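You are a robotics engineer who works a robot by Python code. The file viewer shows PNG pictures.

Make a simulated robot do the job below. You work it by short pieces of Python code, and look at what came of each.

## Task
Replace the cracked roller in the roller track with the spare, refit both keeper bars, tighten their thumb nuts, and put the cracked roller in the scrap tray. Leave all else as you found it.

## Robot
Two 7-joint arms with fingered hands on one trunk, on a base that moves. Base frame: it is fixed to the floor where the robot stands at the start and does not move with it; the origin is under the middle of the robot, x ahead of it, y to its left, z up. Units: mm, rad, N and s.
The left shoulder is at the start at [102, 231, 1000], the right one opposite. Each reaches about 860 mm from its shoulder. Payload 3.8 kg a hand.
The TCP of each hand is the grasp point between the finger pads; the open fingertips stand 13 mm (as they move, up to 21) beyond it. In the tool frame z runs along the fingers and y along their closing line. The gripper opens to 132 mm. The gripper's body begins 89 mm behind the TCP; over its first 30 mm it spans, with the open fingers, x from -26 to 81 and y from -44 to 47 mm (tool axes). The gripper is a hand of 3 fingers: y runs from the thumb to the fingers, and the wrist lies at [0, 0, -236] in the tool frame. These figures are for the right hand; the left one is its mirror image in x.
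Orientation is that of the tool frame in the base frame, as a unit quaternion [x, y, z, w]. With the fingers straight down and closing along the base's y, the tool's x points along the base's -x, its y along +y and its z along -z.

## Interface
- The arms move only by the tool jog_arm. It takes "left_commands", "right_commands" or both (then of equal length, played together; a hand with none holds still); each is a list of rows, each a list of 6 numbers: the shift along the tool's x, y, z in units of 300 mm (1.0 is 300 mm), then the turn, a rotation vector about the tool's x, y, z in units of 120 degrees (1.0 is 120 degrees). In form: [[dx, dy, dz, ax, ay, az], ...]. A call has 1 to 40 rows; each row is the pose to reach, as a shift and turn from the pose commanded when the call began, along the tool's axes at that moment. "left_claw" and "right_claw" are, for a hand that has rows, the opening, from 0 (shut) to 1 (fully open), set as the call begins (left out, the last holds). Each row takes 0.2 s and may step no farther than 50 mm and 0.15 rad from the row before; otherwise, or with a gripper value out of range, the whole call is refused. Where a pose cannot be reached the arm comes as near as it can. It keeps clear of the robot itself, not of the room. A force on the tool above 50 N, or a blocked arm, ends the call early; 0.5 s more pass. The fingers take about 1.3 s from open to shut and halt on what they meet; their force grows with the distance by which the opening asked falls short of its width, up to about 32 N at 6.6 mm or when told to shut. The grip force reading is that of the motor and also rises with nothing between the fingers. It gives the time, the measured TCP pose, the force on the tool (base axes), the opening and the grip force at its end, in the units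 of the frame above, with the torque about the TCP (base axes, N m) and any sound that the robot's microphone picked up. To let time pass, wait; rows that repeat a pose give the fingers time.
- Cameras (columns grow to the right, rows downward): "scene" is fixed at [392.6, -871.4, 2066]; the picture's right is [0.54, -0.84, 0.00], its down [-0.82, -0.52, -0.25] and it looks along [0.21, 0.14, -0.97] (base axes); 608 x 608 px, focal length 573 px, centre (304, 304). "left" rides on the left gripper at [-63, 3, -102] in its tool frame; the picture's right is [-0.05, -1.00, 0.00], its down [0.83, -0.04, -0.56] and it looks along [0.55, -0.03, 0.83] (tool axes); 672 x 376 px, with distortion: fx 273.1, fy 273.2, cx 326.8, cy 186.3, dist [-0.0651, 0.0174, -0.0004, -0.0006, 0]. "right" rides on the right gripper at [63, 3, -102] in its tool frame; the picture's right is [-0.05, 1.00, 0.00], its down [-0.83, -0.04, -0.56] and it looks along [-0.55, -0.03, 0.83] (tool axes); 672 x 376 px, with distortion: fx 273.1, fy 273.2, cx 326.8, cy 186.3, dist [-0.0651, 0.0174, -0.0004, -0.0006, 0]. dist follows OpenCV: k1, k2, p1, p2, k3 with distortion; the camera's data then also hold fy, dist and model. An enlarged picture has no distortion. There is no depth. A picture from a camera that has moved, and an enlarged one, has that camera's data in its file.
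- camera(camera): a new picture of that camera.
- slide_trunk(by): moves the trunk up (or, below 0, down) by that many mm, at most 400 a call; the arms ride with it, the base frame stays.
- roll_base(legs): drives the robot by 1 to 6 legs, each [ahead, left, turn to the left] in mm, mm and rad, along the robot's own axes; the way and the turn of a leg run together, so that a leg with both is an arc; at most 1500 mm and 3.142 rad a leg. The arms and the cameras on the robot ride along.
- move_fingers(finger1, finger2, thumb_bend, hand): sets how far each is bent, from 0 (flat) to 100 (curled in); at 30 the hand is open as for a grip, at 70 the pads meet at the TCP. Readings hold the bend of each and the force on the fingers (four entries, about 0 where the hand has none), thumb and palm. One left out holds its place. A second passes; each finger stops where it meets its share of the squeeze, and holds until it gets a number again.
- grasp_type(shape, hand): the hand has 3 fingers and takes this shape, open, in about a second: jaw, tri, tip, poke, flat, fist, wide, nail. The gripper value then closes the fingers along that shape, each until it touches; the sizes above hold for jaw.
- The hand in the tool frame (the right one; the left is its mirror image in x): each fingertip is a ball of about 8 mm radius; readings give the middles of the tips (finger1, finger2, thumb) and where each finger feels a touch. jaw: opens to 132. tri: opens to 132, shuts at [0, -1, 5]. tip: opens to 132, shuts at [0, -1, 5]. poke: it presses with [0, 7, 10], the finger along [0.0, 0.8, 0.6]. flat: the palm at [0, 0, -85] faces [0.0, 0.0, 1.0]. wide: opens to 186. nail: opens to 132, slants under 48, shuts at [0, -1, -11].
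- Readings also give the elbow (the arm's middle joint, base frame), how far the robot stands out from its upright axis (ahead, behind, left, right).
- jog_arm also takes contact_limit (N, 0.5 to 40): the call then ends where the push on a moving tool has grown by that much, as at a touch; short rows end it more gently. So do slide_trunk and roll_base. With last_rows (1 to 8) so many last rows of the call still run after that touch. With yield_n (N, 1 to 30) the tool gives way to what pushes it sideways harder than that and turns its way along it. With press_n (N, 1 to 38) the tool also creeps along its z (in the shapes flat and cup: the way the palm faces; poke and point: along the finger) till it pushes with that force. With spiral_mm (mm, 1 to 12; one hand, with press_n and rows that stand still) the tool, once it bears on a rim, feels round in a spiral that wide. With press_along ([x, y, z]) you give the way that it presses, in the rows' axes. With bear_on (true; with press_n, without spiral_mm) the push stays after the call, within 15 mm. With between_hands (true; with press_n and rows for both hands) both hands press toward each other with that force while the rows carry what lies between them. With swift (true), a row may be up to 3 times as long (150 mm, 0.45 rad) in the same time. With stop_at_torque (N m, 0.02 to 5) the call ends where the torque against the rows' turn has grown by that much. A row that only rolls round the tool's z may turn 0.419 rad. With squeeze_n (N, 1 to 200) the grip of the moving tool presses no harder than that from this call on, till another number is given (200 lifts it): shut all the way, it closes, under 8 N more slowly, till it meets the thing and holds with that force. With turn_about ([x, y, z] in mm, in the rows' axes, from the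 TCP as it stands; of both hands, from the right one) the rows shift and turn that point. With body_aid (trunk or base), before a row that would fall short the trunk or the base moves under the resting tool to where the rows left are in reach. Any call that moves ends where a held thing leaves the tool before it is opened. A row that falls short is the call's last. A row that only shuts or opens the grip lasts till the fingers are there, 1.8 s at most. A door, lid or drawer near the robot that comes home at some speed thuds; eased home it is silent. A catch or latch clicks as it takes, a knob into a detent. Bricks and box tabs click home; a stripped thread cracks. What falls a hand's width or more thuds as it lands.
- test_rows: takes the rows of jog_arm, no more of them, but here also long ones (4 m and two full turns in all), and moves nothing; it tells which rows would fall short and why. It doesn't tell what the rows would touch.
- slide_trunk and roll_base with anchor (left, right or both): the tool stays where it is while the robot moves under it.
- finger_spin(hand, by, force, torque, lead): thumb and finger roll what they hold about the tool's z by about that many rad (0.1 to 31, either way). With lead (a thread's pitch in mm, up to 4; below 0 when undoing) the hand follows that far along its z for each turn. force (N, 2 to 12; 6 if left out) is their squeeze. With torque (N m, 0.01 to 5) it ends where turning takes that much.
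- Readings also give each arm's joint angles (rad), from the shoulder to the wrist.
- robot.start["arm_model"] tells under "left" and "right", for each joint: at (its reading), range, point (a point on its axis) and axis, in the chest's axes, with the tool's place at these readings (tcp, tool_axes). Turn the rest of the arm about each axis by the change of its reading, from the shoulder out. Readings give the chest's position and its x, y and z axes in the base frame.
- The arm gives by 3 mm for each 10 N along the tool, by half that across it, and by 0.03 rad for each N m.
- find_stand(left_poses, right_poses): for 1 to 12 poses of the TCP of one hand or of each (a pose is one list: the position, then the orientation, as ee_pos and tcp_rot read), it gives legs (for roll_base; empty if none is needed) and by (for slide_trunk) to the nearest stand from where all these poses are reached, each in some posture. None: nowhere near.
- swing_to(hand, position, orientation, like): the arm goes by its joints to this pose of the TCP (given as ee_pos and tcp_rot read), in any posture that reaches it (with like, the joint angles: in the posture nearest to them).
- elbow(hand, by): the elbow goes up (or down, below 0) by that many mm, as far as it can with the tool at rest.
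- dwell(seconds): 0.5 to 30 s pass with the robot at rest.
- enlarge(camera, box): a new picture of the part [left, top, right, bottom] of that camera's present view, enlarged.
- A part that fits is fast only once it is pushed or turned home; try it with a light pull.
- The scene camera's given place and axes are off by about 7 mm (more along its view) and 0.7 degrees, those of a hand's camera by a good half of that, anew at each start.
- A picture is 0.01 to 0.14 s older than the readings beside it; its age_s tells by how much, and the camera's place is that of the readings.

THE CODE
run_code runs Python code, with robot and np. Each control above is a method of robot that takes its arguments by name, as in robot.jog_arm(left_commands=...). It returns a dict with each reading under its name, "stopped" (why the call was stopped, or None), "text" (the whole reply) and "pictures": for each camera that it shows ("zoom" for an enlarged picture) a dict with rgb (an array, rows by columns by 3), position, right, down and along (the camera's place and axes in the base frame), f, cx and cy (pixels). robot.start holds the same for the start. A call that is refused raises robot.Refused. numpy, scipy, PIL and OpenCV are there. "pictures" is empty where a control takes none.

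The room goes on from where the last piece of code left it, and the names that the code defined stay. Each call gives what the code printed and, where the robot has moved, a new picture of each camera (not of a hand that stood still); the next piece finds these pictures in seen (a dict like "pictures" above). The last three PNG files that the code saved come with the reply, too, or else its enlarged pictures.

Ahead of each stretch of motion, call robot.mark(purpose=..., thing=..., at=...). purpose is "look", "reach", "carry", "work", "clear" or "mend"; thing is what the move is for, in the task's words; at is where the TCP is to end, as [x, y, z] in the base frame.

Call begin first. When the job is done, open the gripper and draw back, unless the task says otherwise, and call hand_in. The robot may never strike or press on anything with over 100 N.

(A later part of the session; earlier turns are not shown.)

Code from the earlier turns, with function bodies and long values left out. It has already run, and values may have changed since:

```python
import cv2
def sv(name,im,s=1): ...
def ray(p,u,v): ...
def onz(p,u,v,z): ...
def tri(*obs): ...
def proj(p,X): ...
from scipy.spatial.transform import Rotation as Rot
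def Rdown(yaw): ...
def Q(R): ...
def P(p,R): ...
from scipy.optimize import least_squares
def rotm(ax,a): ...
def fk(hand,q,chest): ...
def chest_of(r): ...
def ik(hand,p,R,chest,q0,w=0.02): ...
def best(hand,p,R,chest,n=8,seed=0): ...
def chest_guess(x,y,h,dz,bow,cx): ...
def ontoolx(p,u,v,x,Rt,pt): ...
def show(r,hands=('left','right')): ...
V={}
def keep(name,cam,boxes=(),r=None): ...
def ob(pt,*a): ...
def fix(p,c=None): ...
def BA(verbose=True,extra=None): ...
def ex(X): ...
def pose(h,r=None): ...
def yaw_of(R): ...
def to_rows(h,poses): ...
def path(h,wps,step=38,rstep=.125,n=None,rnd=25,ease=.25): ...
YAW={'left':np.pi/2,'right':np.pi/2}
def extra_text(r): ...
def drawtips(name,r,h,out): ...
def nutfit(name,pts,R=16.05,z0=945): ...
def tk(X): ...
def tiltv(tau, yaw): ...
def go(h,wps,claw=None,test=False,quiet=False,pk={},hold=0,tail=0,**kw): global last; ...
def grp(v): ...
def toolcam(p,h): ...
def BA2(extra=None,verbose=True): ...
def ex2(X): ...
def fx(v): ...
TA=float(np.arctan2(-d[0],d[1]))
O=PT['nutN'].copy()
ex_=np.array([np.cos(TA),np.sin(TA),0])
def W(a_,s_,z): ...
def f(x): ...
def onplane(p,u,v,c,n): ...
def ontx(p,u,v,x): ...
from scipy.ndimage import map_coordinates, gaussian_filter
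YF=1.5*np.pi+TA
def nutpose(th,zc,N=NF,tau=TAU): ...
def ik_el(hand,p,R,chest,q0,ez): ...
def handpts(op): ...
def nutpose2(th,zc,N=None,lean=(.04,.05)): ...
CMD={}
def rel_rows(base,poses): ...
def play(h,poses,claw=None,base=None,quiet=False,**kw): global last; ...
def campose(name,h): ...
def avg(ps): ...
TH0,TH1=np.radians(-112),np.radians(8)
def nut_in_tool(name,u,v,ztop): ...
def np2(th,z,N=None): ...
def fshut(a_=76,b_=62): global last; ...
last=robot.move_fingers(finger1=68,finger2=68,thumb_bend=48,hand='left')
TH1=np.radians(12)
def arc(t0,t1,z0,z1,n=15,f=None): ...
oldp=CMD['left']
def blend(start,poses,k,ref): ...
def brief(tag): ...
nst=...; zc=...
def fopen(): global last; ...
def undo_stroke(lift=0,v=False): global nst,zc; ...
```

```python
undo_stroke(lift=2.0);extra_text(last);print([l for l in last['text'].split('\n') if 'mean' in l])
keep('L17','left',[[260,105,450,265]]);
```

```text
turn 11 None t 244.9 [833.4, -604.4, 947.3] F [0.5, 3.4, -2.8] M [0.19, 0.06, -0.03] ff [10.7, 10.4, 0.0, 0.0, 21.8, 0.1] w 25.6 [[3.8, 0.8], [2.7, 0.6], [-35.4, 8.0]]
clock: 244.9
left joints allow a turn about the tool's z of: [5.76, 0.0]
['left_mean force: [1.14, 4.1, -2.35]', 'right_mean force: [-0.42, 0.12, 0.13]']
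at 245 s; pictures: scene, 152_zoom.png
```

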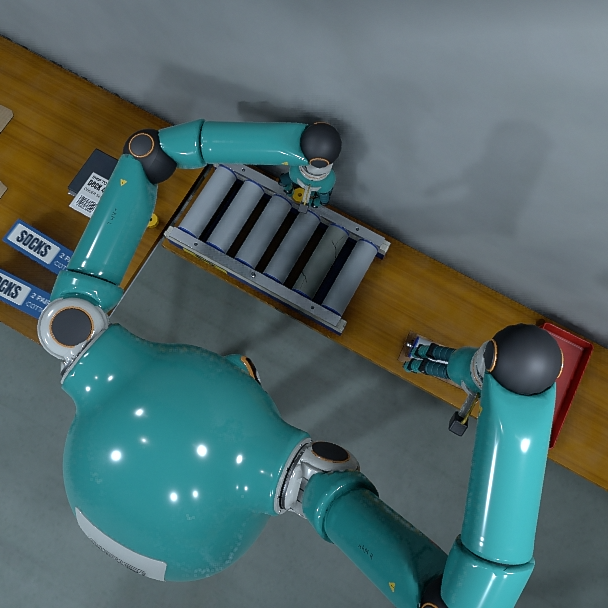

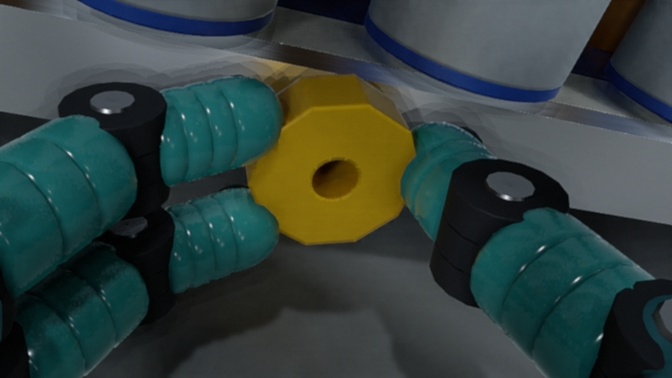

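```python
zc-=.7
undo_stroke(lift=3.0);print([l for l in last['text'].split('\n') if 'mean' in l])
keep('L18','left',[[260,105,450,265]]);
```

```text
turn 12 None t 254.4 [834.0, -604.4, 949.4] F [1.2, 2.9, -2.2] M [0.04, -0.06, -0.03] ff [10.8, 10.6, 0.1, 0.0, 21.6, 0.0] w 26.3 [[2.9, 1.0], [1.4, 0.1], [-36.1, 6.2]]
['left_mean force: [1.46, 2.43, -1.1]', 'right_mean force: [0.3, -0.16, -0.17]']
at 254 s; pictures: scene, 159_zoom.png
```

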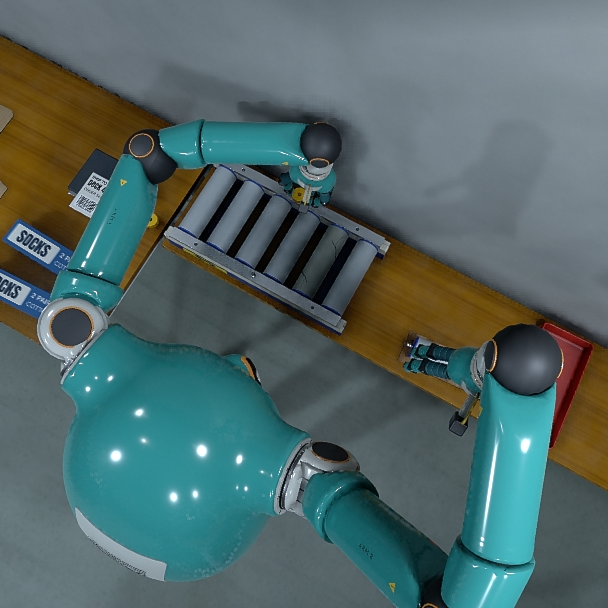

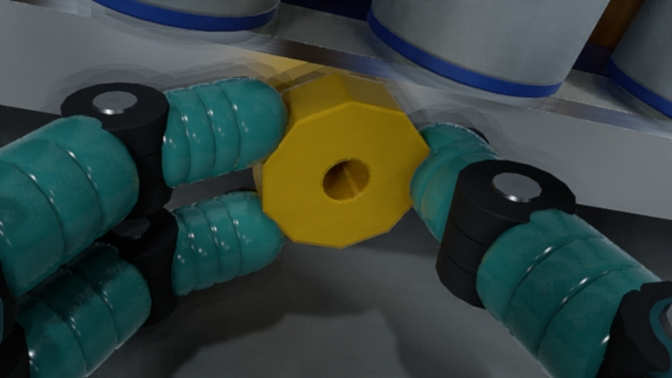

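```python
robot.mark(purpose='carry',thing='far thumb nut',at=[712,-322,877])
ZOFF=zc;print(ZOFF)
play('left',[np2(TH1,zc+z) for z in(5,8,12,17,22)],contact_limit=5);extra_text(last)
keep('L19','left',[[260,105,450,265]]);
```

```text
944.4299999999994
stopped: None clock 255.9
left pos [833.5, -605.4, 971.2] yaw -74.71 z [ 0.008  0.106 -0.994] F [0.2, 0.2, -0.8] M [-0.01, -0.03, 0.02] w 26.3 gf 22.6
   q [2.03, 0.696, -1.262, 1.374, -1.496, 1.759, 2.908] tips [[-11.8, 2.9, 1.0], [11.8, 1.4, 0.1], [-0.3, -36.1, 6.2]] ff [11.9, 10.8, 0.0, 0.0, 20.9, 0.1] elbow [667.0, -386.7, 1172.1]
clock: 255.9
left joints allow a turn about the tool's z of: [5.76, 0.0]
at 256 s; pictures: scene, left, 163_zoom.png
```

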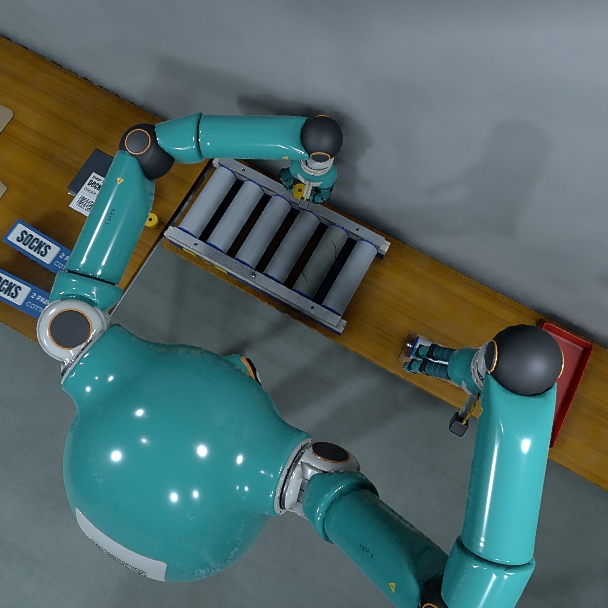

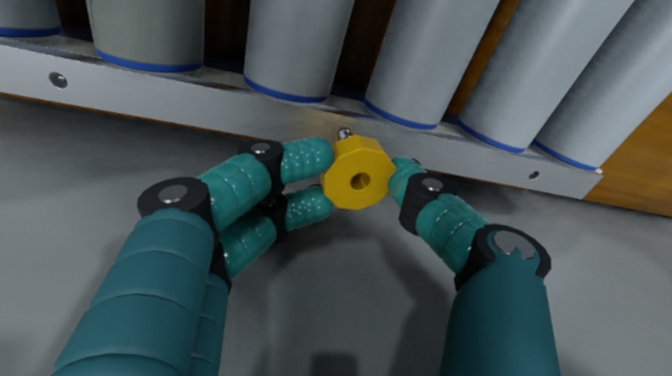

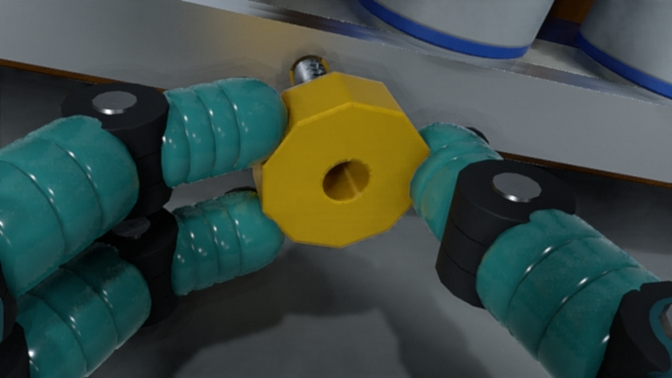

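```python
def nutpnp(name,top,bot=(),x0=None,H=17.7,draw=True):
    p=fix(toolcam(V[name],'left'))
    def corners(x,h):
        R=Rot.from_rotvec([x[3],x[4],0]).as_matrix();an=x[5]+np.arange(10)*np.pi/5
        return x[:3]+np.c_[16*np.cos(an),16*np.sin(an),np.full(10,h)]@R.T
    def f(x):
        res=[]
        for pts,h in((top,0.4),(bot,H-.4)):
            uv=np.array([proj(p,c) for c in corners(x,h)])
            for q in pts: dd=uv-q;res+=list(dd[np.argmin((dd**2).sum(1))])
        return res
    c=ontx(p,*np.mean(top,0),0) if x0 is None else np.array(x0,float)
    s=min((least_squares(f,np.r_[c,0,0,a_]) for a_ in(0,.2,.4)),key=lambda s:s.cost);x=s.x
    R=Rot.from_rotvec([x[3],x[4],0]).as_matrix()
    if draw:
        im=V[name]['rgb'].copy()
        for h in(.4,H-.4):
            for c in corners(x,h): cv2.circle(im,tuple(int(round(t)) for t in proj(p,c)),2,(255,0,0) if h<1 else (0,0,255),-1)
        sv('t.png',im)
    print('top centre',x[:3].round(2),'axis',R[:,2].round(3),'bottom',(x[:3]+R[:,2]*H).round(2),'rms',np.std(s.fun).round(2));return x[:3],R[:,2]
c,ax=nutpnp('L19_0',[(350,102),(403,112),(430,152),(389,230),(343,248),(291,240),(263,206),(263,165),(297,123)],[(333,72),(382,82),(281,92)])
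print('world axis',CMD['left'][1]@ax)
nutpnp('L8_0',[(230,181),(243,139),(289,111),(352,112),(392,141),(402,175),(381,240),(339,257),(283,250),(245,224)],[(301,81),(353,82)],draw=False)
nutpnp('L5_0',[(237,178),(254,136),(300,108),(358,111),(401,143),(414,188),(398,228),(353,251),(295,249),(251,221)],[(301,81),(355,83)],draw=False);
```

```text
top centre [  1.45 -17.21   2.72] axis [0.065 0.094 0.993] bottom [  2.59 -15.55  20.3 ] rms 2.71
world axis [ 0.09   0.03  -0.996]
top centre [2.53 1.78 1.45] axis [ 0.125 -0.026  0.992] bottom [ 4.74  1.32 19.  ] rms 4.38
top centre [ 2.43 -0.02  1.77] axis [0.104 0.008 0.995] bottom [ 4.27  0.12 19.38] rms 3.29
at 256 s; pictures: t.png
```

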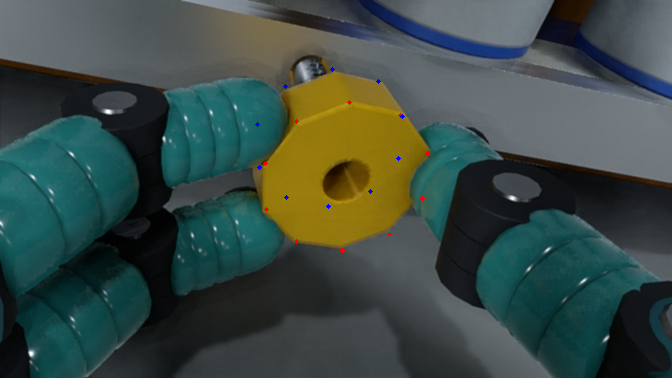

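```python
for H in(12,13,14,15,16):
    print(H);nutpnp('L5_0',[(237,178),(254,136),(300,108),(358,111),(401,143),(414,188),(398,228),(353,251),(295,249),(251,221)],[(301,81),(355,83)],draw=False,H=H)
    nutpnp('L8_0',[(230,181),(243,139),(289,111),(352,112),(392,141),(402,175),(381,240),(339,257),(283,250),(245,224)][:5]+[(339,257),(283,250),(245,224)],[(301,81),(353,82)],draw=False,H=H)
    c,ax=nutpnp('L19_0',[(350,102),(403,112),(430,152),(389,230),(343,248),(291,240),(263,206),(263,165),(297,123)],[(333,72),(382,82),(281,92)],H=H,draw=False);print('   world',CMD['left'][1]@ax)
keep('R19','right',[[520,70,672,230]])
keep('S19','scene',[[215,235,295,315]]);
```

```text
12
top centre [ 0.31  0.   -1.46] axis [-0.004 -0.004  1.   ] bottom [ 0.26 -0.04 10.54] rms 2.14
top centre [ 0.25  1.61 -2.42] axis [ 0.009 -0.028  1.   ] bottom [0.36 1.27 9.58] rms 2.47
top centre [ -1.15 -16.5   -0.99] axis [-0.024  0.159  0.987] bottom [ -1.44 -14.59  10.86] rms 1.64
   world [ 0.021 -0.056 -0.998]
13
top centre [ 0.75 -0.   -0.82] axis [ 0.013 -0.001  1.   ] bottom [ 0.92 -0.02 12.18] rms 2.3
top centre [ 0.71  1.66 -1.77] axis [ 0.024 -0.032  0.999] bottom [ 1.02  1.24 11.22] rms 2.36
top centre [ -0.63 -16.65  -0.3 ] axis [-0.012  0.148  0.989] bottom [ -0.79 -14.72  12.56] rms 1.5
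   world [ 0.03  -0.043 -0.999]
14
top centre [ 1.18 -0.01 -0.19] axis [0.032 0.001 0.999] bottom [ 1.62  0.01 13.8 ] rms 2.51
top centre [ 1.16  1.71 -1.13] axis [ 0.04  -0.035  0.999] bottom [ 1.72  1.22 12.85] rms 2.33
top centre [ -0.13 -16.79   0.4 ] axis [0.002 0.137 0.991] bottom [ -0.1  -14.87  14.27] rms 1.6
   world [ 0.041 -0.028 -0.999]
15
top centre [ 1.57 -0.01  0.41] axis [0.051 0.003 0.999] bottom [ 2.34  0.04 15.39] rms 2.73
top centre [ 1.58  1.76 -0.52] axis [ 0.056 -0.037  0.998] bottom [ 2.42  1.2  14.45] rms 2.36
top centre [  0.35 -16.92   1.08] axis [0.018 0.125 0.992] bottom [  0.62 -15.04  15.96] rms 1.85
   world [ 0.053 -0.012 -0.999]
16
top centre [ 1.92 -0.02  0.96] axis [0.071 0.005 0.997] bottom [ 3.06  0.07 16.92] rms 2.95
top centre [1.97 1.8  0.06] axis [ 0.073 -0.039  0.997] bottom [ 3.13  1.18 16.01] rms 2.44
top centre [  0.79 -17.04   1.73] axis [0.035 0.114 0.993] bottom [  1.35 -15.22  17.62] rms 2.17
   world [ 0.066  0.003 -0.998]
at 256 s; pictures: 166_zoom.png, 168_zoom.png
```

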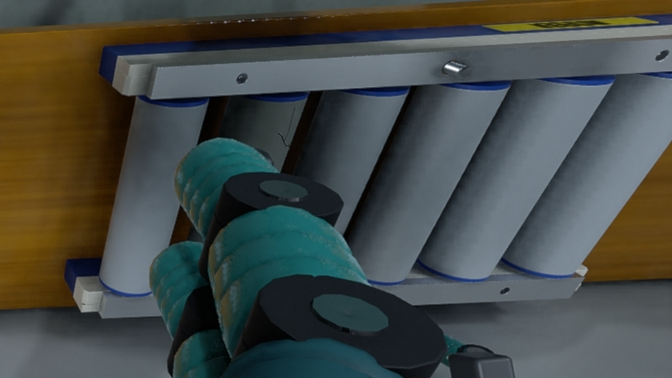

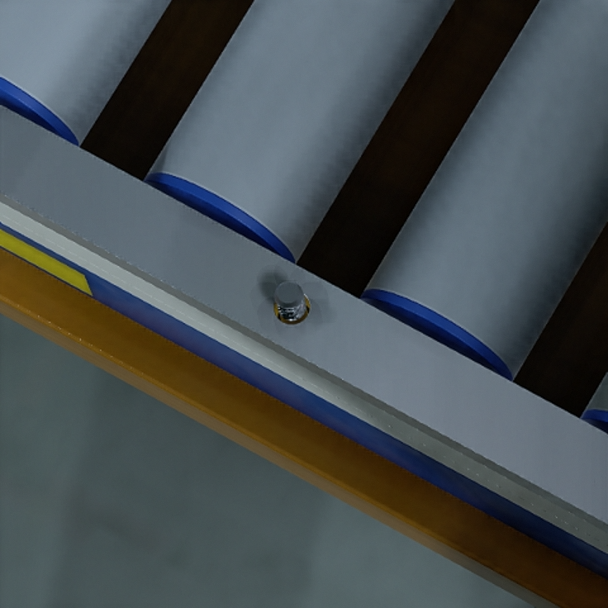

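```python
def held_pose(c,ax,X,yaw):
    """tool pose that puts tool point c at X with tool direction ax pointing straight down"""
    ax=np.array(ax)/np.linalg.norm(ax);v=np.cross(ax,[0,0,1.]);s_=np.linalg.norm(v)
    Rl=Rot.from_rotvec(v/s_*np.arcsin(s_) if s_>1e-9 else np.zeros(3)).as_matrix()
    R=Rdown(yaw)@Rl;return np.array(X,float)-R@np.array(c,float),R
def wp_of(P_,yaw):
    p,R=P_;y=yaw_of(R);y+=2*np.pi*np.round((yaw-y)/(2*np.pi));return (p,y,Rot.from_matrix(R@Rdown(y).T).as_rotvec())
def cpath(h,wps,**pk):
    global last
    sv_l=last;p,R=CMD[h];last=dict(last);last[h+'_ee_pos']=p;last[h+'_tcp_rot']=Rot.from_matrix(R).as_quat()
    try: ps,yw=path(h,wps,**pk)
    finally: last=sv_l
    return ps
def test(h,ps): print(len(ps),robot.test_rows(**{h+'_commands':rel_rows(CMD[h],ps)})['text'])
YN=np.pi+TA
c2,ax2=np.array([-.6,-16.65,-.3]),np.array([-.012,.148,.989])
PK2=np.array([714,-321,876.1])
print(YAW, yaw_of(CMD['left'][1]))
ps=cpath('left',[wp_of(held_pose(c2,ax2,[790,-540,995],YF),YF),wp_of(held_pose(c2,ax2,[718,-345,985],YN+.1),YN),wp_of(held_pose(c2,ax2,PK2+[0,0,65],YN),YN),wp_of(held_pose(c2,ax2,PK2+[0,0,6],YN),YN)],rnd=16)
test('left',ps)
play('left',ps)
play('left',[held_pose(c2,ax2,PK2+[0,0,z],YN) for z in(4,2,0,-2,-4)],contact_limit=2.5);extra_text(last)
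keep('L20','left',[[260,105,450,265]]);
```

```text
{'left': np.float64(4.979372228917434), 'right': 1.5707963267948966} -1.3038130782621524
20 every row is in reach
left fingertips at the last pose, as now bent (base frame): [[696.0, -311.0, 877.0], [698.0, -335.0, 878.0], [736.0, -321.0, 877.0]]
stopped: None clock 260.2
left pos [698.7, -324.8, 877.5] yaw -177.09 z [ 0.15  -0.008 -0.989] F [-0.2, -0.1, -0.4] M [0.03, 0.01, 0.0] w 25.9 gf 21.9
   q [1.56, 1.758, -1.285, 2.196, -1.574, 1.199, 0.846] tips [[-11.8, 2.9, 1.0], [11.8, 1.4, 0.1], [-0.3, -36.1, 6.2]] ff [12.4, 10.1, 0.0, 0.1, 20.8, 0.1] elbow [429.8, -144.7, 1183.2]
stopped: stopped in row 4 (left hand): the force on the tool changed by as much as was asked; the commanded pose now lies on the row's line, as far along as the tool got clock 261.6
left pos [699.9, -322.7, 874.6] yaw -177.09 z [ 0.153 -0.007 -0.988] F [0.5, -0.6, 0.6] M [0.01, 0.03, -0.02] w 25.9 gf 22.2
   q [1.552, 1.752, -1.286, 2.192, -1.585, 1.192, 0.85] tips [[-12.0, 2.6, -0.2], [11.8, 1.4, 0.1], [-0.3, -36.1, 6.2]] ff [12.2, 11.1, 0.0, 0.1, 21.6, 0.0] elbow [436.4, -144.0, 1185.1]
clock: 261.6
left joints allow a turn about the tool's z of: [3.84, -2.094]
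stopped in row 4 (left hand): the force on the tool changed by as much as was asked; the commanded pose now lies on the row's line, as far along as the tool got
at 262 s; pictures: scene, left, 173_zoom.png
```

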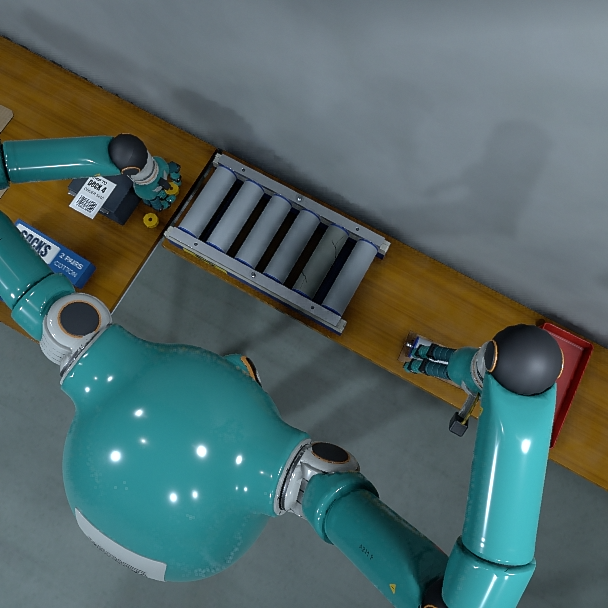

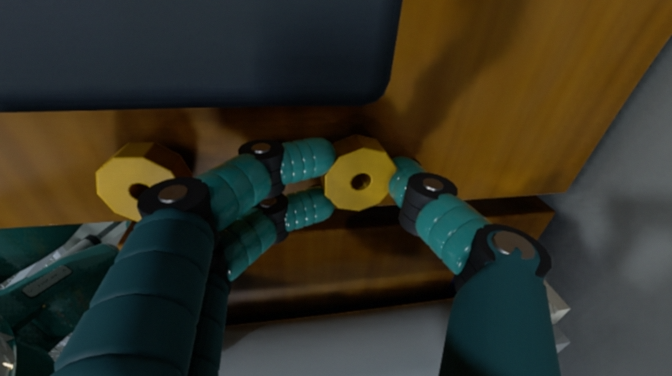

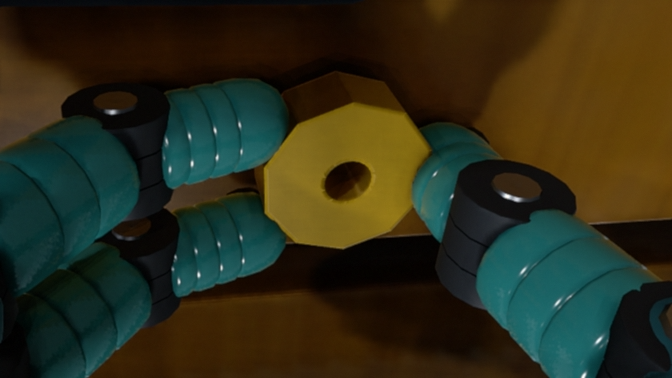

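```python
PARK2=avg([pose('left'),campose('L20','left')]);CMD['left']=PARK2
robot.mark(purpose='clear',thing='far thumb nut',at=[698,-325,945])
last=robot.move_fingers(finger1=69.7,finger2=69.7,thumb_bend=50,hand='left');brief('open')
keep('L21','left',[[260,105,450,265]])
GN=W(0,0,927.3)
robot.mark(purpose='reach',thing='near keeper bar',at=list(GN))
p,R=CMD['left']
play('left',[(p+[0,0,z],R) for z in(6,18,35)],quiet=True)
ps=cpath('left',[wp_of((p+[-3,-5,85],R),YN),(W(5,170,985),YN),(W(0,15,980),YN),(W(0,0,955),YN),(GN,YN)],rnd=14,ease=.2)
test('left',ps)
play('left',ps,claw=40/132);extra_text(last)
keep('L22','left',[[230,105,420,265]]);
```

```text
open None t 262.8 [699.9, -322.5, 874.4] F [0.4, -0.3, -0.4] M [0.02, -0.02, -0.01] ff [0.0, 0.1, 0.1, 0.1, 0.1, 0.0] w 40.4 [[6.5, 2.8], [4.9, 2.4], [-46.8, 5.4]]
12 every row is in reach
left fingertips at the last pose, as now bent (base frame): [[624.0, -590.0, 921.0], [629.0, -613.0, 924.0], [675.0, -599.0, 922.0]]
stopped: None clock 266.8
left pos [633.5, -601.4, 926.0] yaw -176.76 z [ 0.003  0.003 -1.   ] F [0.2, -0.9, -0.6] M [-0.01, -0.03, -0.01] w 39.2 gf 0.0
   q [1.925, 0.946, -1.258, 2.253, -1.433, 1.538, 1.74] tips [[-11.4, 28.2, 6.0], [11.9, 28.3, 5.2], [0.3, -28.7, 3.9]] ff [0.1, 0.0, 0.0, 0.0, 0.0, 0.0] elbow [638.2, -300.2, 1167.1]
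clock: 266.8
left joints allow a turn about the tool's z of: [4.712, -1.222]
at 267 s; pictures: scene, left, 177_zoom.png, 182_zoom.png
```

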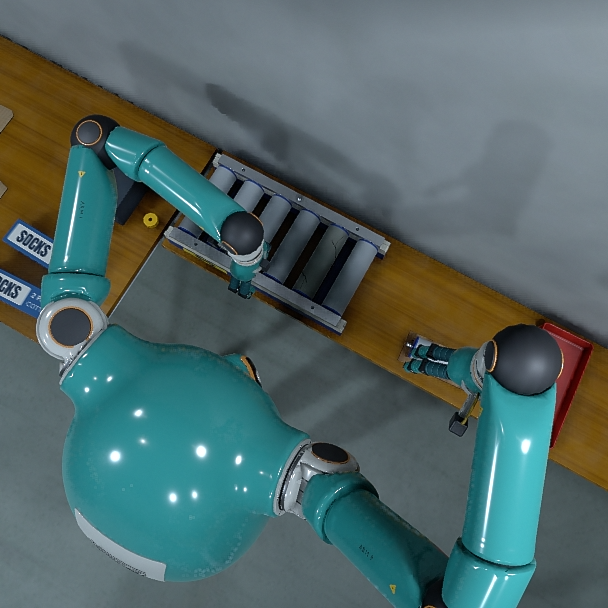

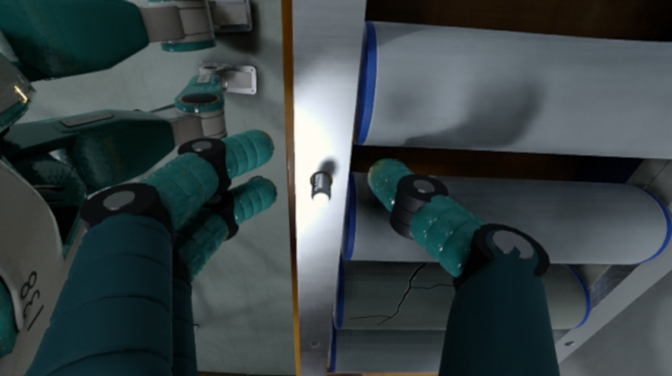

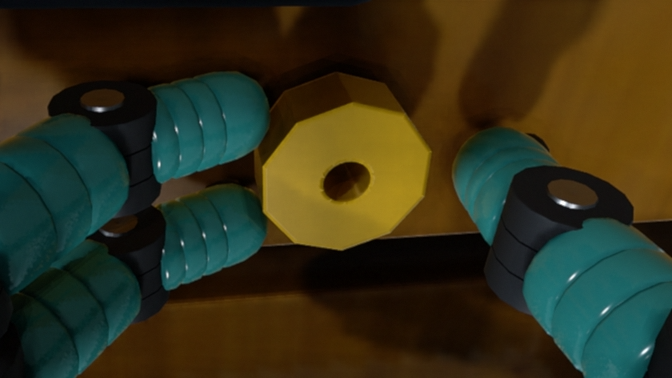

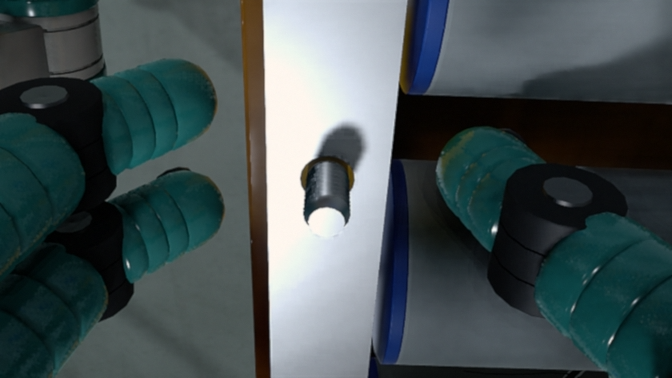

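```python
def edges_row(im,v,u0,u1):
    g=gaussian_filter(im.astype(float),(1.5,.8,0))[v,u0:u1];d=np.linalg.norm(np.gradient(g,axis=0),axis=1);i=int(np.argmax(d[1:-1]))+1
    return u0+i+.5+(d[i-1]-d[i+1])/(2*(d[i-1]-2*d[i]+d[i+1]))
def ontz(p,u,v,z): o,d=ray(p,u,v);return o+d*(z-o[2])/d[2]
pt_=fix(toolcam(V['L22_0'],'left'));im=V['L22_0']['rgb']
for v in(20,120,300):
    a1,a2=edges_row(im,v,258,280),edges_row(im,v,int(408-v*.1-10),int(408-v*.1+6))
    print(v,a1,a2,[(z,ontz(pt_,a1,v,z).round(1),round(ontz(pt_,a1,v,z)[1]-ontz(pt_,a2,v,z)[1],2)) for z in(0,2)])
print('hole',[ontz(pt_,327.5,175,z).round(1) for z in(0,1,2)],campose('L22','left')[0])
print('stud top',[ontz(pt_,326,222,z).round(1) for z in(-8,-10,-12,-14)])
```

```text
20 263.42546406119413 405.5199611361034 [(0, array([-29.2,  10.6,   0. ]), np.float64(22.09)), (2, array([-28.5,  10.9,   2. ]), np.float64(22.54))]
120 265.554012385983 395.18846084062653 [(0, array([-11.7,  10.7,   0. ]), np.float64(22.14)), (2, array([-10.7,  10.9,   2. ]), np.float64(22.6))]
300 269.11095894460874 375.9546727805645 [(0, array([30.3, 10.9,  0. ]), np.float64(22.19)), (2, array([32.2, 11.1,  2. ]), np.float64(22.65))]
hole [array([-1.1, -0.3,  0. ]), array([-0.4, -0.3,  1. ]), array([ 0.2, -0.3,  2. ])] [ 634.143 -602.743  925.837]
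stud top [array([ 3.6, -0.3, -8. ]), array([  2.1,  -0.3, -10. ]), array([  0.6,  -0.3, -12. ]), array([ -0.9,  -0.3, -14. ])]
at 267 s; pictures: none, as the robot has not moved
```

```python
p,R=CMD['left']
play('left',[(p+R@np.array([-.8,0,-1.6]),R)],claw=29/132,quiet=True)
play('left',[CMD['left']]*3,claw=0,squeeze_n=200)
GRIPN=CMD['left'];keep('L23','left',[[230,105,420,265]]);GRIPN_m=avg([pose('left'),campose('L23','left')]);print(GRIPN[0],GRIPN_m[0])
robot.mark(purpose='carry',thing='near keeper bar',at=list(W(162,445,868)))
p,R=CMD['left']
play('left',[(p+[0,0,z],R) for z in(2,5,9,14,19,24,29,34)],contact_limit=14);extra_text(last)
keep('L24','left',[[230,105,420,265],[260,280,400,376]]);
```

```text
stopped: None clock 268.8
left pos [634.0, -600.5, 926.7] yaw -176.76 z [ 0.003  0.003 -1.   ] F [-1.3, -0.3, 0.1] M [0.02, 0.03, 0.01] w 17.3 gf 32.3
   q [1.927, 0.948, -1.257, 2.255, -1.428, 1.541, 1.74] tips [[-12.4, 16.6, 5.7], [12.2, 16.2, 5.3], [-0.6, -15.9, 3.1]] ff [15.3, 15.1, 0.0, 0.0, 30.7, 0.0] elbow [639.4, -302.8, 1168.8]
[ 633.629 -600.429  928.9  ] [ 633.428 -600.822  926.974]
stopped: None clock 270.8
left pos [633.9, -599.1, 962.2] yaw -176.76 z [ 0.003  0.003 -1.   ] F [-0.1, 0.0, -2.1] M [-0.02, 0.03, -0.04] w 17.3 gf 32.0
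   q [1.984, 0.965, -1.199, 2.234, -1.333, 1.587, 1.726] tips [[-12.4, 16.6, 5.7], [12.2, 16.2, 5.3], [-0.6, -15.9, 3.1]] ff [15.2, 15.1, 0.0, 0.0, 30.4, 0.1] elbow [631.6, -300.9, 1191.3]
clock: 270.8
left joints allow a turn about the tool's z of: [4.712, -1.396]
at 271 s; pictures: scene, left, 187_zoom.png, 190_zoom.png, 191_zoom.png
```

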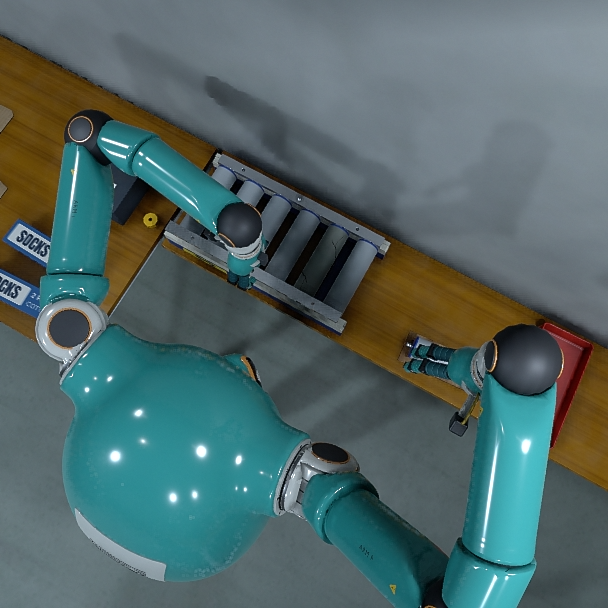

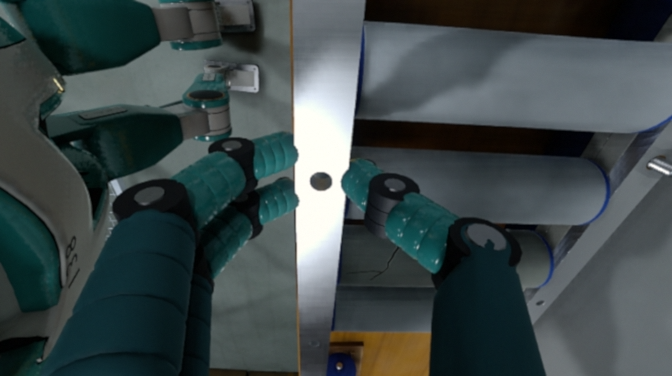

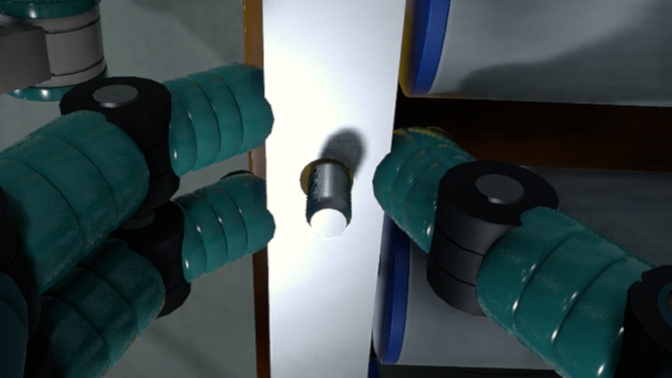

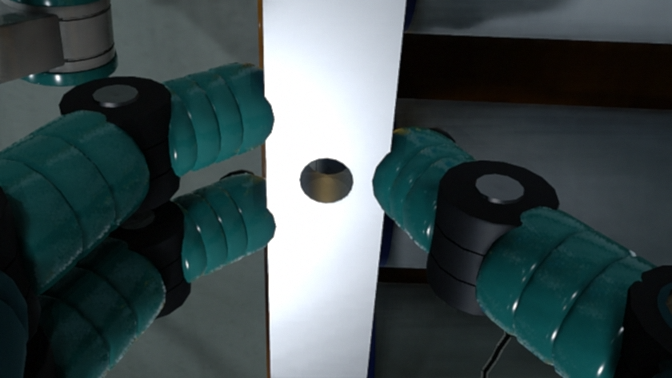

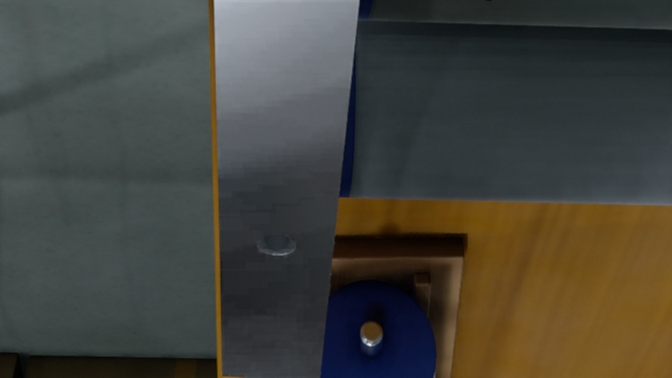

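```python
PB=W(162,447,872)
ps=cpath('left',[(W(8,25,985),YN),(W(162,430,985),YN),(PB+[0,0,75],YN),(PB+[0,0,7],YN)],rnd=18)
test('left',ps)
play('left',ps)
p,R=CMD['left']
play('left',[(p-[0,0,z],R) for z in(2,4,6,8,10,12)],contact_limit=2.5);extra_text(last)
keep('L25','left',[[230,105,420,265]]);
```

```text
19 every row is in reach
left fingertips at the last pose, as now bent (base frame): [[753.0, -134.0, 874.0], [754.0, -158.0, 874.0], [785.0, -144.0, 876.0]]
stopped: None clock 275.1
left pos [768.4, -144.4, 877.8] yaw -176.76 z [ 0.003  0.003 -1.   ] F [0.7, 0.4, -2.1] M [0.01, -0.01, -0.01] w 17.3 gf 32.8
   q [1.477, 1.6, -1.234, 1.379, -1.389, 1.401, 0.138] tips [[-12.4, 16.6, 5.7], [12.2, 16.2, 5.3], [-0.6, -15.9, 3.1]] ff [14.9, 15.0, 0.1, 0.1, 29.8, 0.1] elbow [473.2, -151.1, 1161.1]
stopped: stopped in row 5 (left hand): the force on the tool changed by as much as was asked; the commanded pose now lies on the row's line, as far along as the tool got clock 276.5
left pos [768.7, -144.1, 874.6] yaw -176.76 z [ 0.003  0.003 -1.   ] F [-0.1, -0.3, -2.0] M [0.01, 0.02, 0.05] w 17.6 gf 32.4
   q [1.468, 1.595, -1.236, 1.374, -1.391, 1.393, 0.136] tips [[-12.4, 16.6, 5.7], [12.2, 16.2, 5.3], [-0.6, -15.9, 3.1]] ff [15.6, 15.5, 0.0, 0.0, 31.2, 0.0] elbow [472.8, -150.5, 1158.7]
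clock: 276.5
left joints allow a turn about the tool's z of: [3.142, -2.793]
stopped in row 5 (left hand): the force on the tool changed by as much as was asked; the commanded pose now lies on the row's line, as far along as the tool got
at 276 s; pictures: scene, left, 197_zoom.png
```

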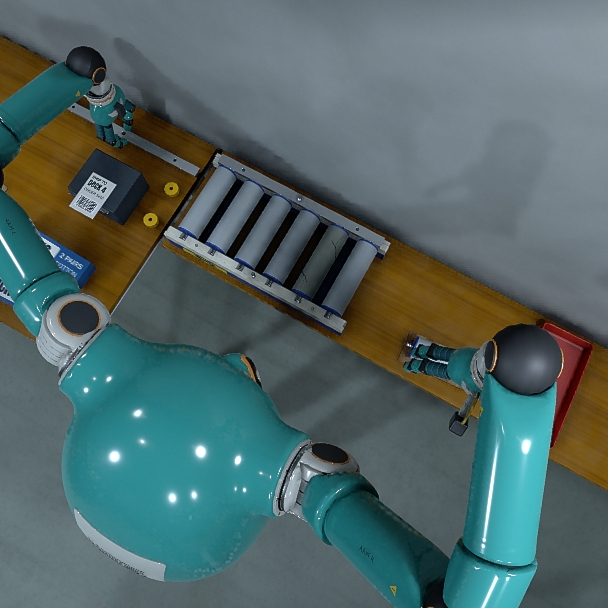

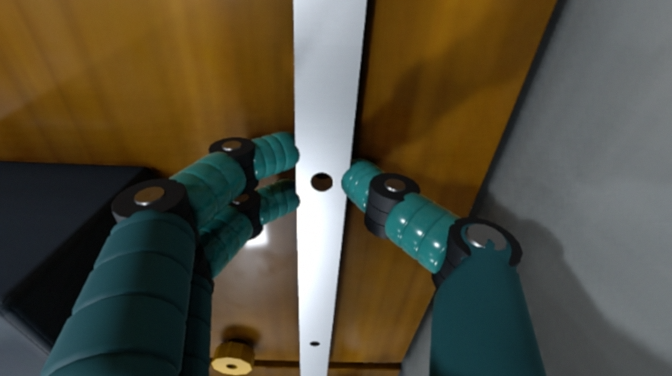

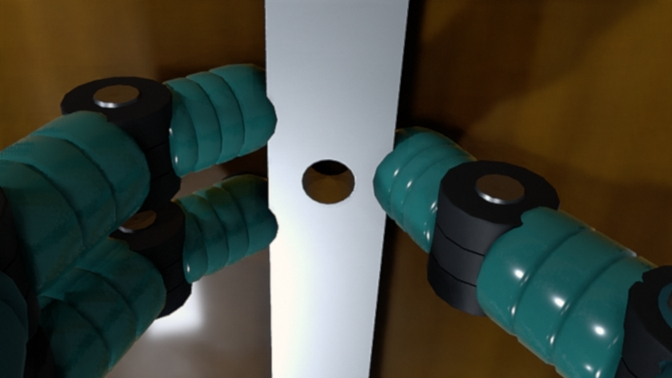

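```python
p,R=avg([pose('left'),campose('L25','left')]);CMD['left']=(p,R);print(p)
play('left',[(p-[0,0,z],R) for z in(1.5,3,3)]);print([l for l in last['text'].split('\n') if 'mean' in l or 'touch' in l])
print(last.keys())
```

```text
[ 768.848 -145.228  875.024]
stopped: None clock 277.1
left pos [768.7, -144.0, 874.3] yaw -176.76 z [ 0.001  0.004 -1.   ] F [-0.8, 0.6, 3.0] M [0.04, 0.12, -0.01] w 17.7 gf 31.5
   q [1.466, 1.593, -1.234, 1.372, -1.393, 1.391, 0.134] tips [[-12.4, 16.6, 5.7], [12.2, 16.2, 5.3], [-0.6, -15.9, 3.1]] ff [19.4, 18.3, 0.1, 0.0, 31.7, 0.1] elbow [474.3, -151.1, 1156.9]
['left_touch: [[-11.3, 11.0, 5.6], [11.9, 11.2, 5.9], [-0.5, -10.5, 2.1]]']
dict_keys(['stopped', 'text', 'clock', 'left_ee_pos', 'left_tcp_rot', 'left_ft_force', 'left_moment', 'left_width', 'left_gripper_force', 'left_shape', 'left_bend', 'left_finger forces', 'left_fingertips', 'left_touch', 'left_joint angles', 'left_elbow', 'right_ee_pos', 'right_tcp_rot', 'right_ft_force', 'right_moment', 'right_width', 'right_gripper_force', 'right_shape', 'right_bend', 'right_finger forces', 'right_fingertips', 'right_joint angles', 'right_elbow', "left joints allow a turn about the tool's z of", 'trunk travel left (down, up)', 'robot x, y, heading', 'stands out', 'chest position', 'chest axes', 'pictures'])
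at 277 s; pictures: scene
```

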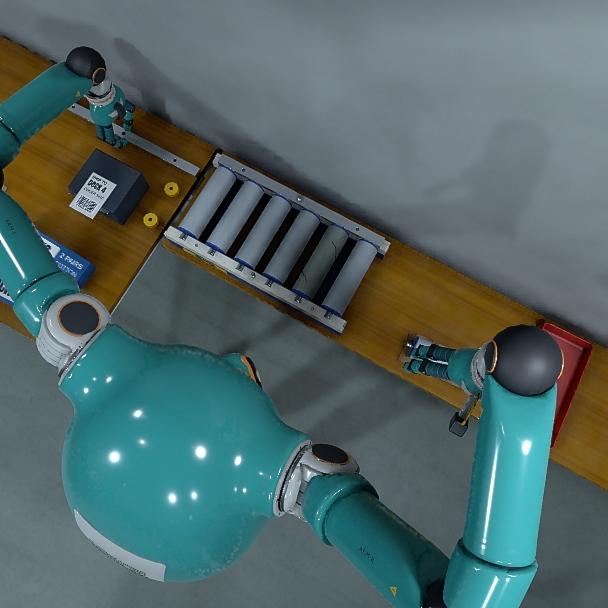

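```python
PARKB=avg([pose('left'),(p-[0,0,1],R)]);print(PARKB[0])
robot.mark(purpose='clear',thing='near keeper bar',at=[768,-145,950])
p,R=CMD['left']
play('left',[(p+[0,0,z],R) for z in(0,1,3,12,28)],claw=36/132,quiet=True)
keep('L26','left',[[230,105,420,265]])
CB=np.array([0,13,4.3]);TB=.12
def barpose(X,yaw=None,c=None,tau=None):
    R=Rdown(TA if yaw is None else yaw)@Rot.from_rotvec([-(TB if tau is None else tau),0,0]).as_matrix()
    return np.array(X,float)-R@(CB if c is None else c),R
pp,RR=barpose(W(196,0,921.8));print('wrist dir',-RR[:,2],pp)
robot.mark(purpose='reach',thing='far keeper bar',at=list(pp))
ps=cpath('left',[(W(158,440,965),YN),(W(115,330,990),YN-.9),(W(105,130,990),TA+.9),wp_of(barpose(W(150,20,985)),TA),wp_of(barpose(W(192,0,965)),TA)],rnd=25)
def maxwall(ps,hp): return max(((p+hp@R.T-O)@ex_).max() for p,R in ps)
hpL=np.array([[sx*23,60,-44] for sx in(-1,1)]+[[sx*13,-61,-46] for sx in(-1,1)]+[[sx*26,y,-89] for sx in(-1,1) for y in(-44,47)]+[[-85,y,-95] for y in(-20,24)])
print(maxwall(ps,hpL));test('left',ps)
```

```text
[ 768.774 -144.614  874.162]
wrist dir [-0.12  -0.007  0.993] [ 815.966 -591.001  924.513]
232.87990627307707
34 left hand would fall short: row 32, 33, 34 (row 32: joint 3, 7 at its end (1 is at the shoulder); short by 2.0 mm and 0.838 rad; another posture of the arm reaches the last pose; with body_aid the robot looks for a place from which the rows are in reach)
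left fingertips at the last pose, as now bent (base frame): [[840.0, -602.0, 965.0], [839.0, -578.0, 965.0], [787.0, -593.0, 960.0]]
at 280 s; pictures: scene, left, 203_zoom.png
```

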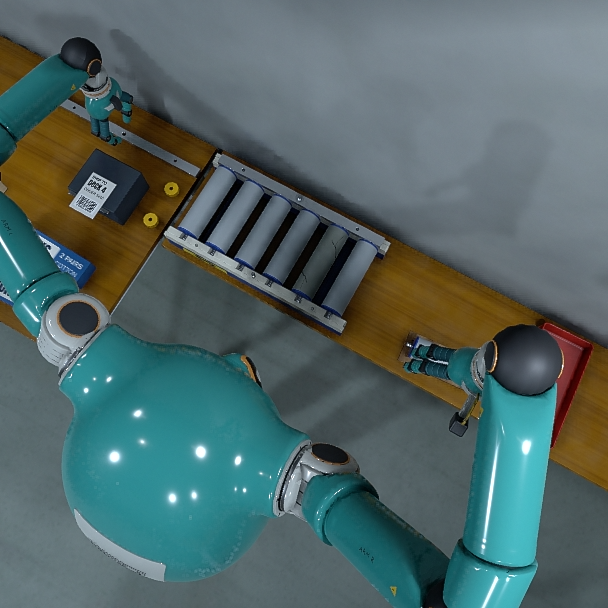

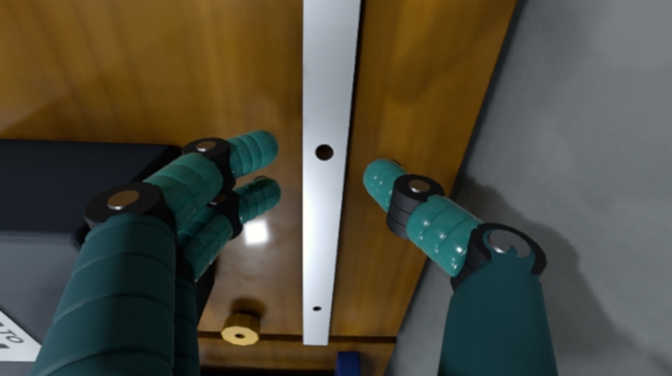

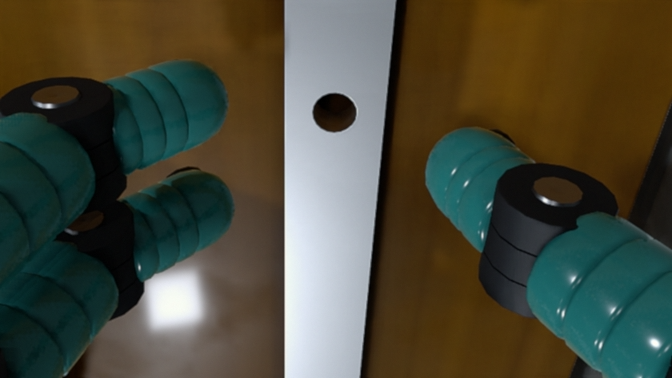

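```python
ch=chest_of(last);q=np.array(last['left_joint angles']);print(q,YAW)
for i,(p,R) in enumerate(ps):
    q,e=ik('left',p,R,ch,q)
    if i%3==0 or i>30: print(i,p.round(0),round(np.degrees(yaw_of(R))),q.round(2),round(e,1),fk('left',q,ch)[2][3].round(0))
```

```text
[ 1.501  1.613 -1.211  1.375 -1.389  1.45   0.134] {'left': np.float64(3.1981931852776384), 'right': 1.5707963267948966}
0 [ 768. -147.  913.] -177 [ 1.53  1.62 -1.2   1.38 -1.39  1.48  0.14] 0.0 [ 470. -151. 1169.]
3 [ 765. -159.  965.] -180 [ 1.62  1.64 -1.16  1.41 -1.38  1.61  0.13] 0.0 [ 466. -152. 1184.]
6 [ 753. -194.  974.] 164 [ 1.63  1.67 -1.14  1.55 -1.36  1.62 -0.03] 0.0 [ 458. -151. 1189.]
9 [ 739. -239.  984.] 144 [ 1.65  1.69 -1.11  1.71 -1.34  1.64 -0.23] 0.0 [ 454. -150. 1194.]
12 [ 730. -289.  990.] 123 [ 1.67  1.65 -1.08  1.84 -1.33  1.66 -0.43] 0.0 [ 465. -154. 1193.]
15 [ 730. -344.  990.] 101 [ 1.71  1.55 -1.06  1.91 -1.33  1.68 -0.63] 0.0 [ 494. -165. 1187.]
18 [ 731. -399.  990.] 80 [ 1.75  1.43 -1.05  1.96 -1.34  1.7  -0.83] 0.0 [ 529. -184. 1181.]
21 [ 731. -455.  990.] 59 [ 1.79  1.29 -1.04  1.97 -1.35  1.73 -1.04] 0.0 [ 565. -211. 1174.]
24 [ 744. -501.  989.] 38 [ 1.82  1.15 -1.05  1.94 -1.41  1.73 -1.3 ] 0.0 [ 597. -242. 1169.]
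27 [ 758. -541.  988.] 19 [ 1.86  1.03 -1.06  1.9  -1.48  1.73 -1.57] 0.0 [ 621. -273. 1166.]
30 [ 772. -572.  986.] 5 [ 1.88  0.94 -1.09  1.84 -1.53  1.72 -1.78] 0.0 [ 637. -301. 1164.]
31 [ 788. -581.  979.] 3 [ 1.88  0.89 -1.1   1.78 -1.56  1.71 -1.84] 0.0 [ 643. -312. 1160.]
32 [ 801. -587.  973.] 3 [ 1.88  0.86 -1.12  1.72 -1.58  1.7  -1.87] 0.0 [ 648. -321. 1157.]
33 [ 812. -591.  968.] 3 [ 1.88  0.83 -1.13  1.67 -1.6   1.69 -1.9 ] 0.0 [ 651. -329. 1154.]
at 280 s; pictures: none, as the robot has not moved
```

```python
end=[wp_of(barpose(W(150,20,985)),TA),wp_of(barpose(W(192,0,965)),TA)]
var={'late':[(W(158,440,965),YN),(W(120,200,985),YN-.3),(W(115,40,985),YN-1.2),(W(120,15,985),TA+.8)]+end,
 'early':[(W(158,440,965),YN),(W(130,380,990),YN-1.2),(W(130,300,990),TA+.6),(W(150,150,985),TA)]+end,
 'low':[(W(158,440,945),YN),(W(135,300,960),YN-.9),(W(135,110,960),TA+.9),wp_of(barpose(W(165,15,962)),TA),wp_of(barpose(W(192,0,958)),TA)],
 'far':[(W(158,440,960),YN),(W(145,300,975),YN-.9),(W(145,110,975),TA+.9)]+end}
PS={}
for k,w in var.items():
    PS[k]=cpath('left',w,rnd=25,rstep=.14);print(k,round(maxwall(PS[k],hpL)))
    if len(PS[k])<=40: test('left',PS[k])
test('left',ps[:30])
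```

```text
late 233
36 left hand would fall short: row 34, 35, 36 (row 34: joint 3, 7 at its end (1 is at the shoulder); short by 2.0 mm and 0.838 rad; another posture of the arm reaches the last pose; with body_aid the robot looks for a place from which the rows are in reach)
left fingertips at the last pose, as now bent (base frame): [[840.0, -602.0, 965.0], [839.0, -578.0, 965.0], [787.0, -593.0, 960.0]]
early 233
35 left hand would fall short: row 28, 29, 30, 31, 32, 33, 34, 35 (row 28: joint 3, 7 at its end (1 is at the shoulder); short by 5.0 mm and 0.768 rad; another posture of the arm reaches the last pose; with body_aid the robot looks for a place from which the rows are in reach)
left fingertips at the last pose, as now bent (base frame): [[840.0, -602.0, 965.0], [839.0, -578.0, 965.0], [787.0, -593.0, 960.0]]
low 233
30 left hand would fall short: row 30 (row 30: joint 3, 7 at its end (1 is at the shoulder); short by 1.0 mm and 0.785 rad; another posture of the arm reaches the last pose; with body_aid the robot looks for a place from which the rows are in reach)
left fingertips at the last pose, as now bent (base frame): [[840.0, -602.0, 958.0], [839.0, -578.0, 958.0], [787.0, -593.0, 953.0]]
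far 233
31 left hand would fall short: row 30, 31 (row 30: joint 3, 7 at its end (1 is at the shoulder); short by 2.0 mm and 0.803 rad; another posture of the arm reaches the last pose; with body_aid the robot looks for a place from which the rows are in reach)
left fingertips at the last pose, as now bent (base frame): [[840.0, -602.0, 965.0], [839.0, -578.0, 965.0], [787.0, -593.0, 960.0]]
30 every row is in reach
left fingertips at the last pose, as now bent (base frame): [[794.0, -570.0, 985.0], [790.0, -546.0, 984.0], [740.0, -566.0, 981.0]]
at 280 s; pictures: scene
```

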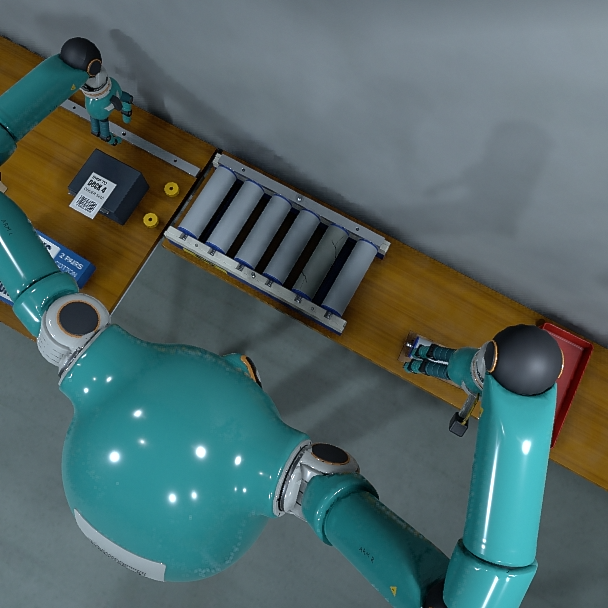

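```python
def rel_rows(base,poses):
    p0,R0_=base;rows=[];prev=np.zeros(3)
    for p,R in poses:
        r=Rot.from_matrix(R0_.T@R).as_rotvec();n=np.linalg.norm(r)
        if n>1e-6:
            r2=r-2*np.pi*r/n
            if np.linalg.norm(r2-prev)<np.linalg.norm(r-prev): r=r2
        prev=r;rows.append([float(x) for x in np.r_[R0_.T@(np.asarray(p)-p0)/300,r/np.radians(120)]])
    return rows
ps=PS['far'];t=robot.test_rows(left_commands=rel_rows(CMD['left'],ps))['text'];print(t)
if t.startswith('every row'):
    YAW['left']=TA
    play('left',ps,claw=32/132);extra_text(last)
    last=robot.move_fingers(finger1=53,finger2=53,thumb_bend=68.3,hand='left');brief('pre');print(last['left_bend'])
    keep('L27','left',[[215,70,405,230]]);
```

```text
every row is in reach
left fingertips at the last pose, as now bent (base frame): [[840.0, -602.0, 965.0], [839.0, -578.0, 965.0], [787.0, -593.0, 960.0]]
stopped: None clock 286.8
left pos [813.0, -590.4, 967.5] yaw 3.34 z [ 0.119  0.003 -0.993] F [-0.1, -0.5, -1.1] M [0.0, -0.02, 0.02] w 31.7 gf 0.1
   q [1.871, 0.833, -1.119, 1.663, -1.606, 1.691, -1.901] tips [[-12.6, 24.2, 5.0], [12.5, 24.7, 4.7], [0.0, -25.4, 4.6]] ff [0.0, 0.0, 0.0, 0.0, 0.0, 0.0] elbow [649.2, -329.5, 1154.5]
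clock: 286.8
left joints allow a turn about the tool's z of: [1.047, -4.887]
pre None t 287.7 [812.7, -590.1, 967.9] F [0.0, 0.6, -0.1] M [0.0, 0.0, 0.02] ff [0.0, 0.0, 0.0, 0.1, 0.0, 0.0] w 34.5 [[35.2, 5.1], [36.1, 4.0], [-11.9, 3.7]]
[53.0, 53.0, 68.0]
at 288 s; pictures: scene, left, 216_zoom.png
```

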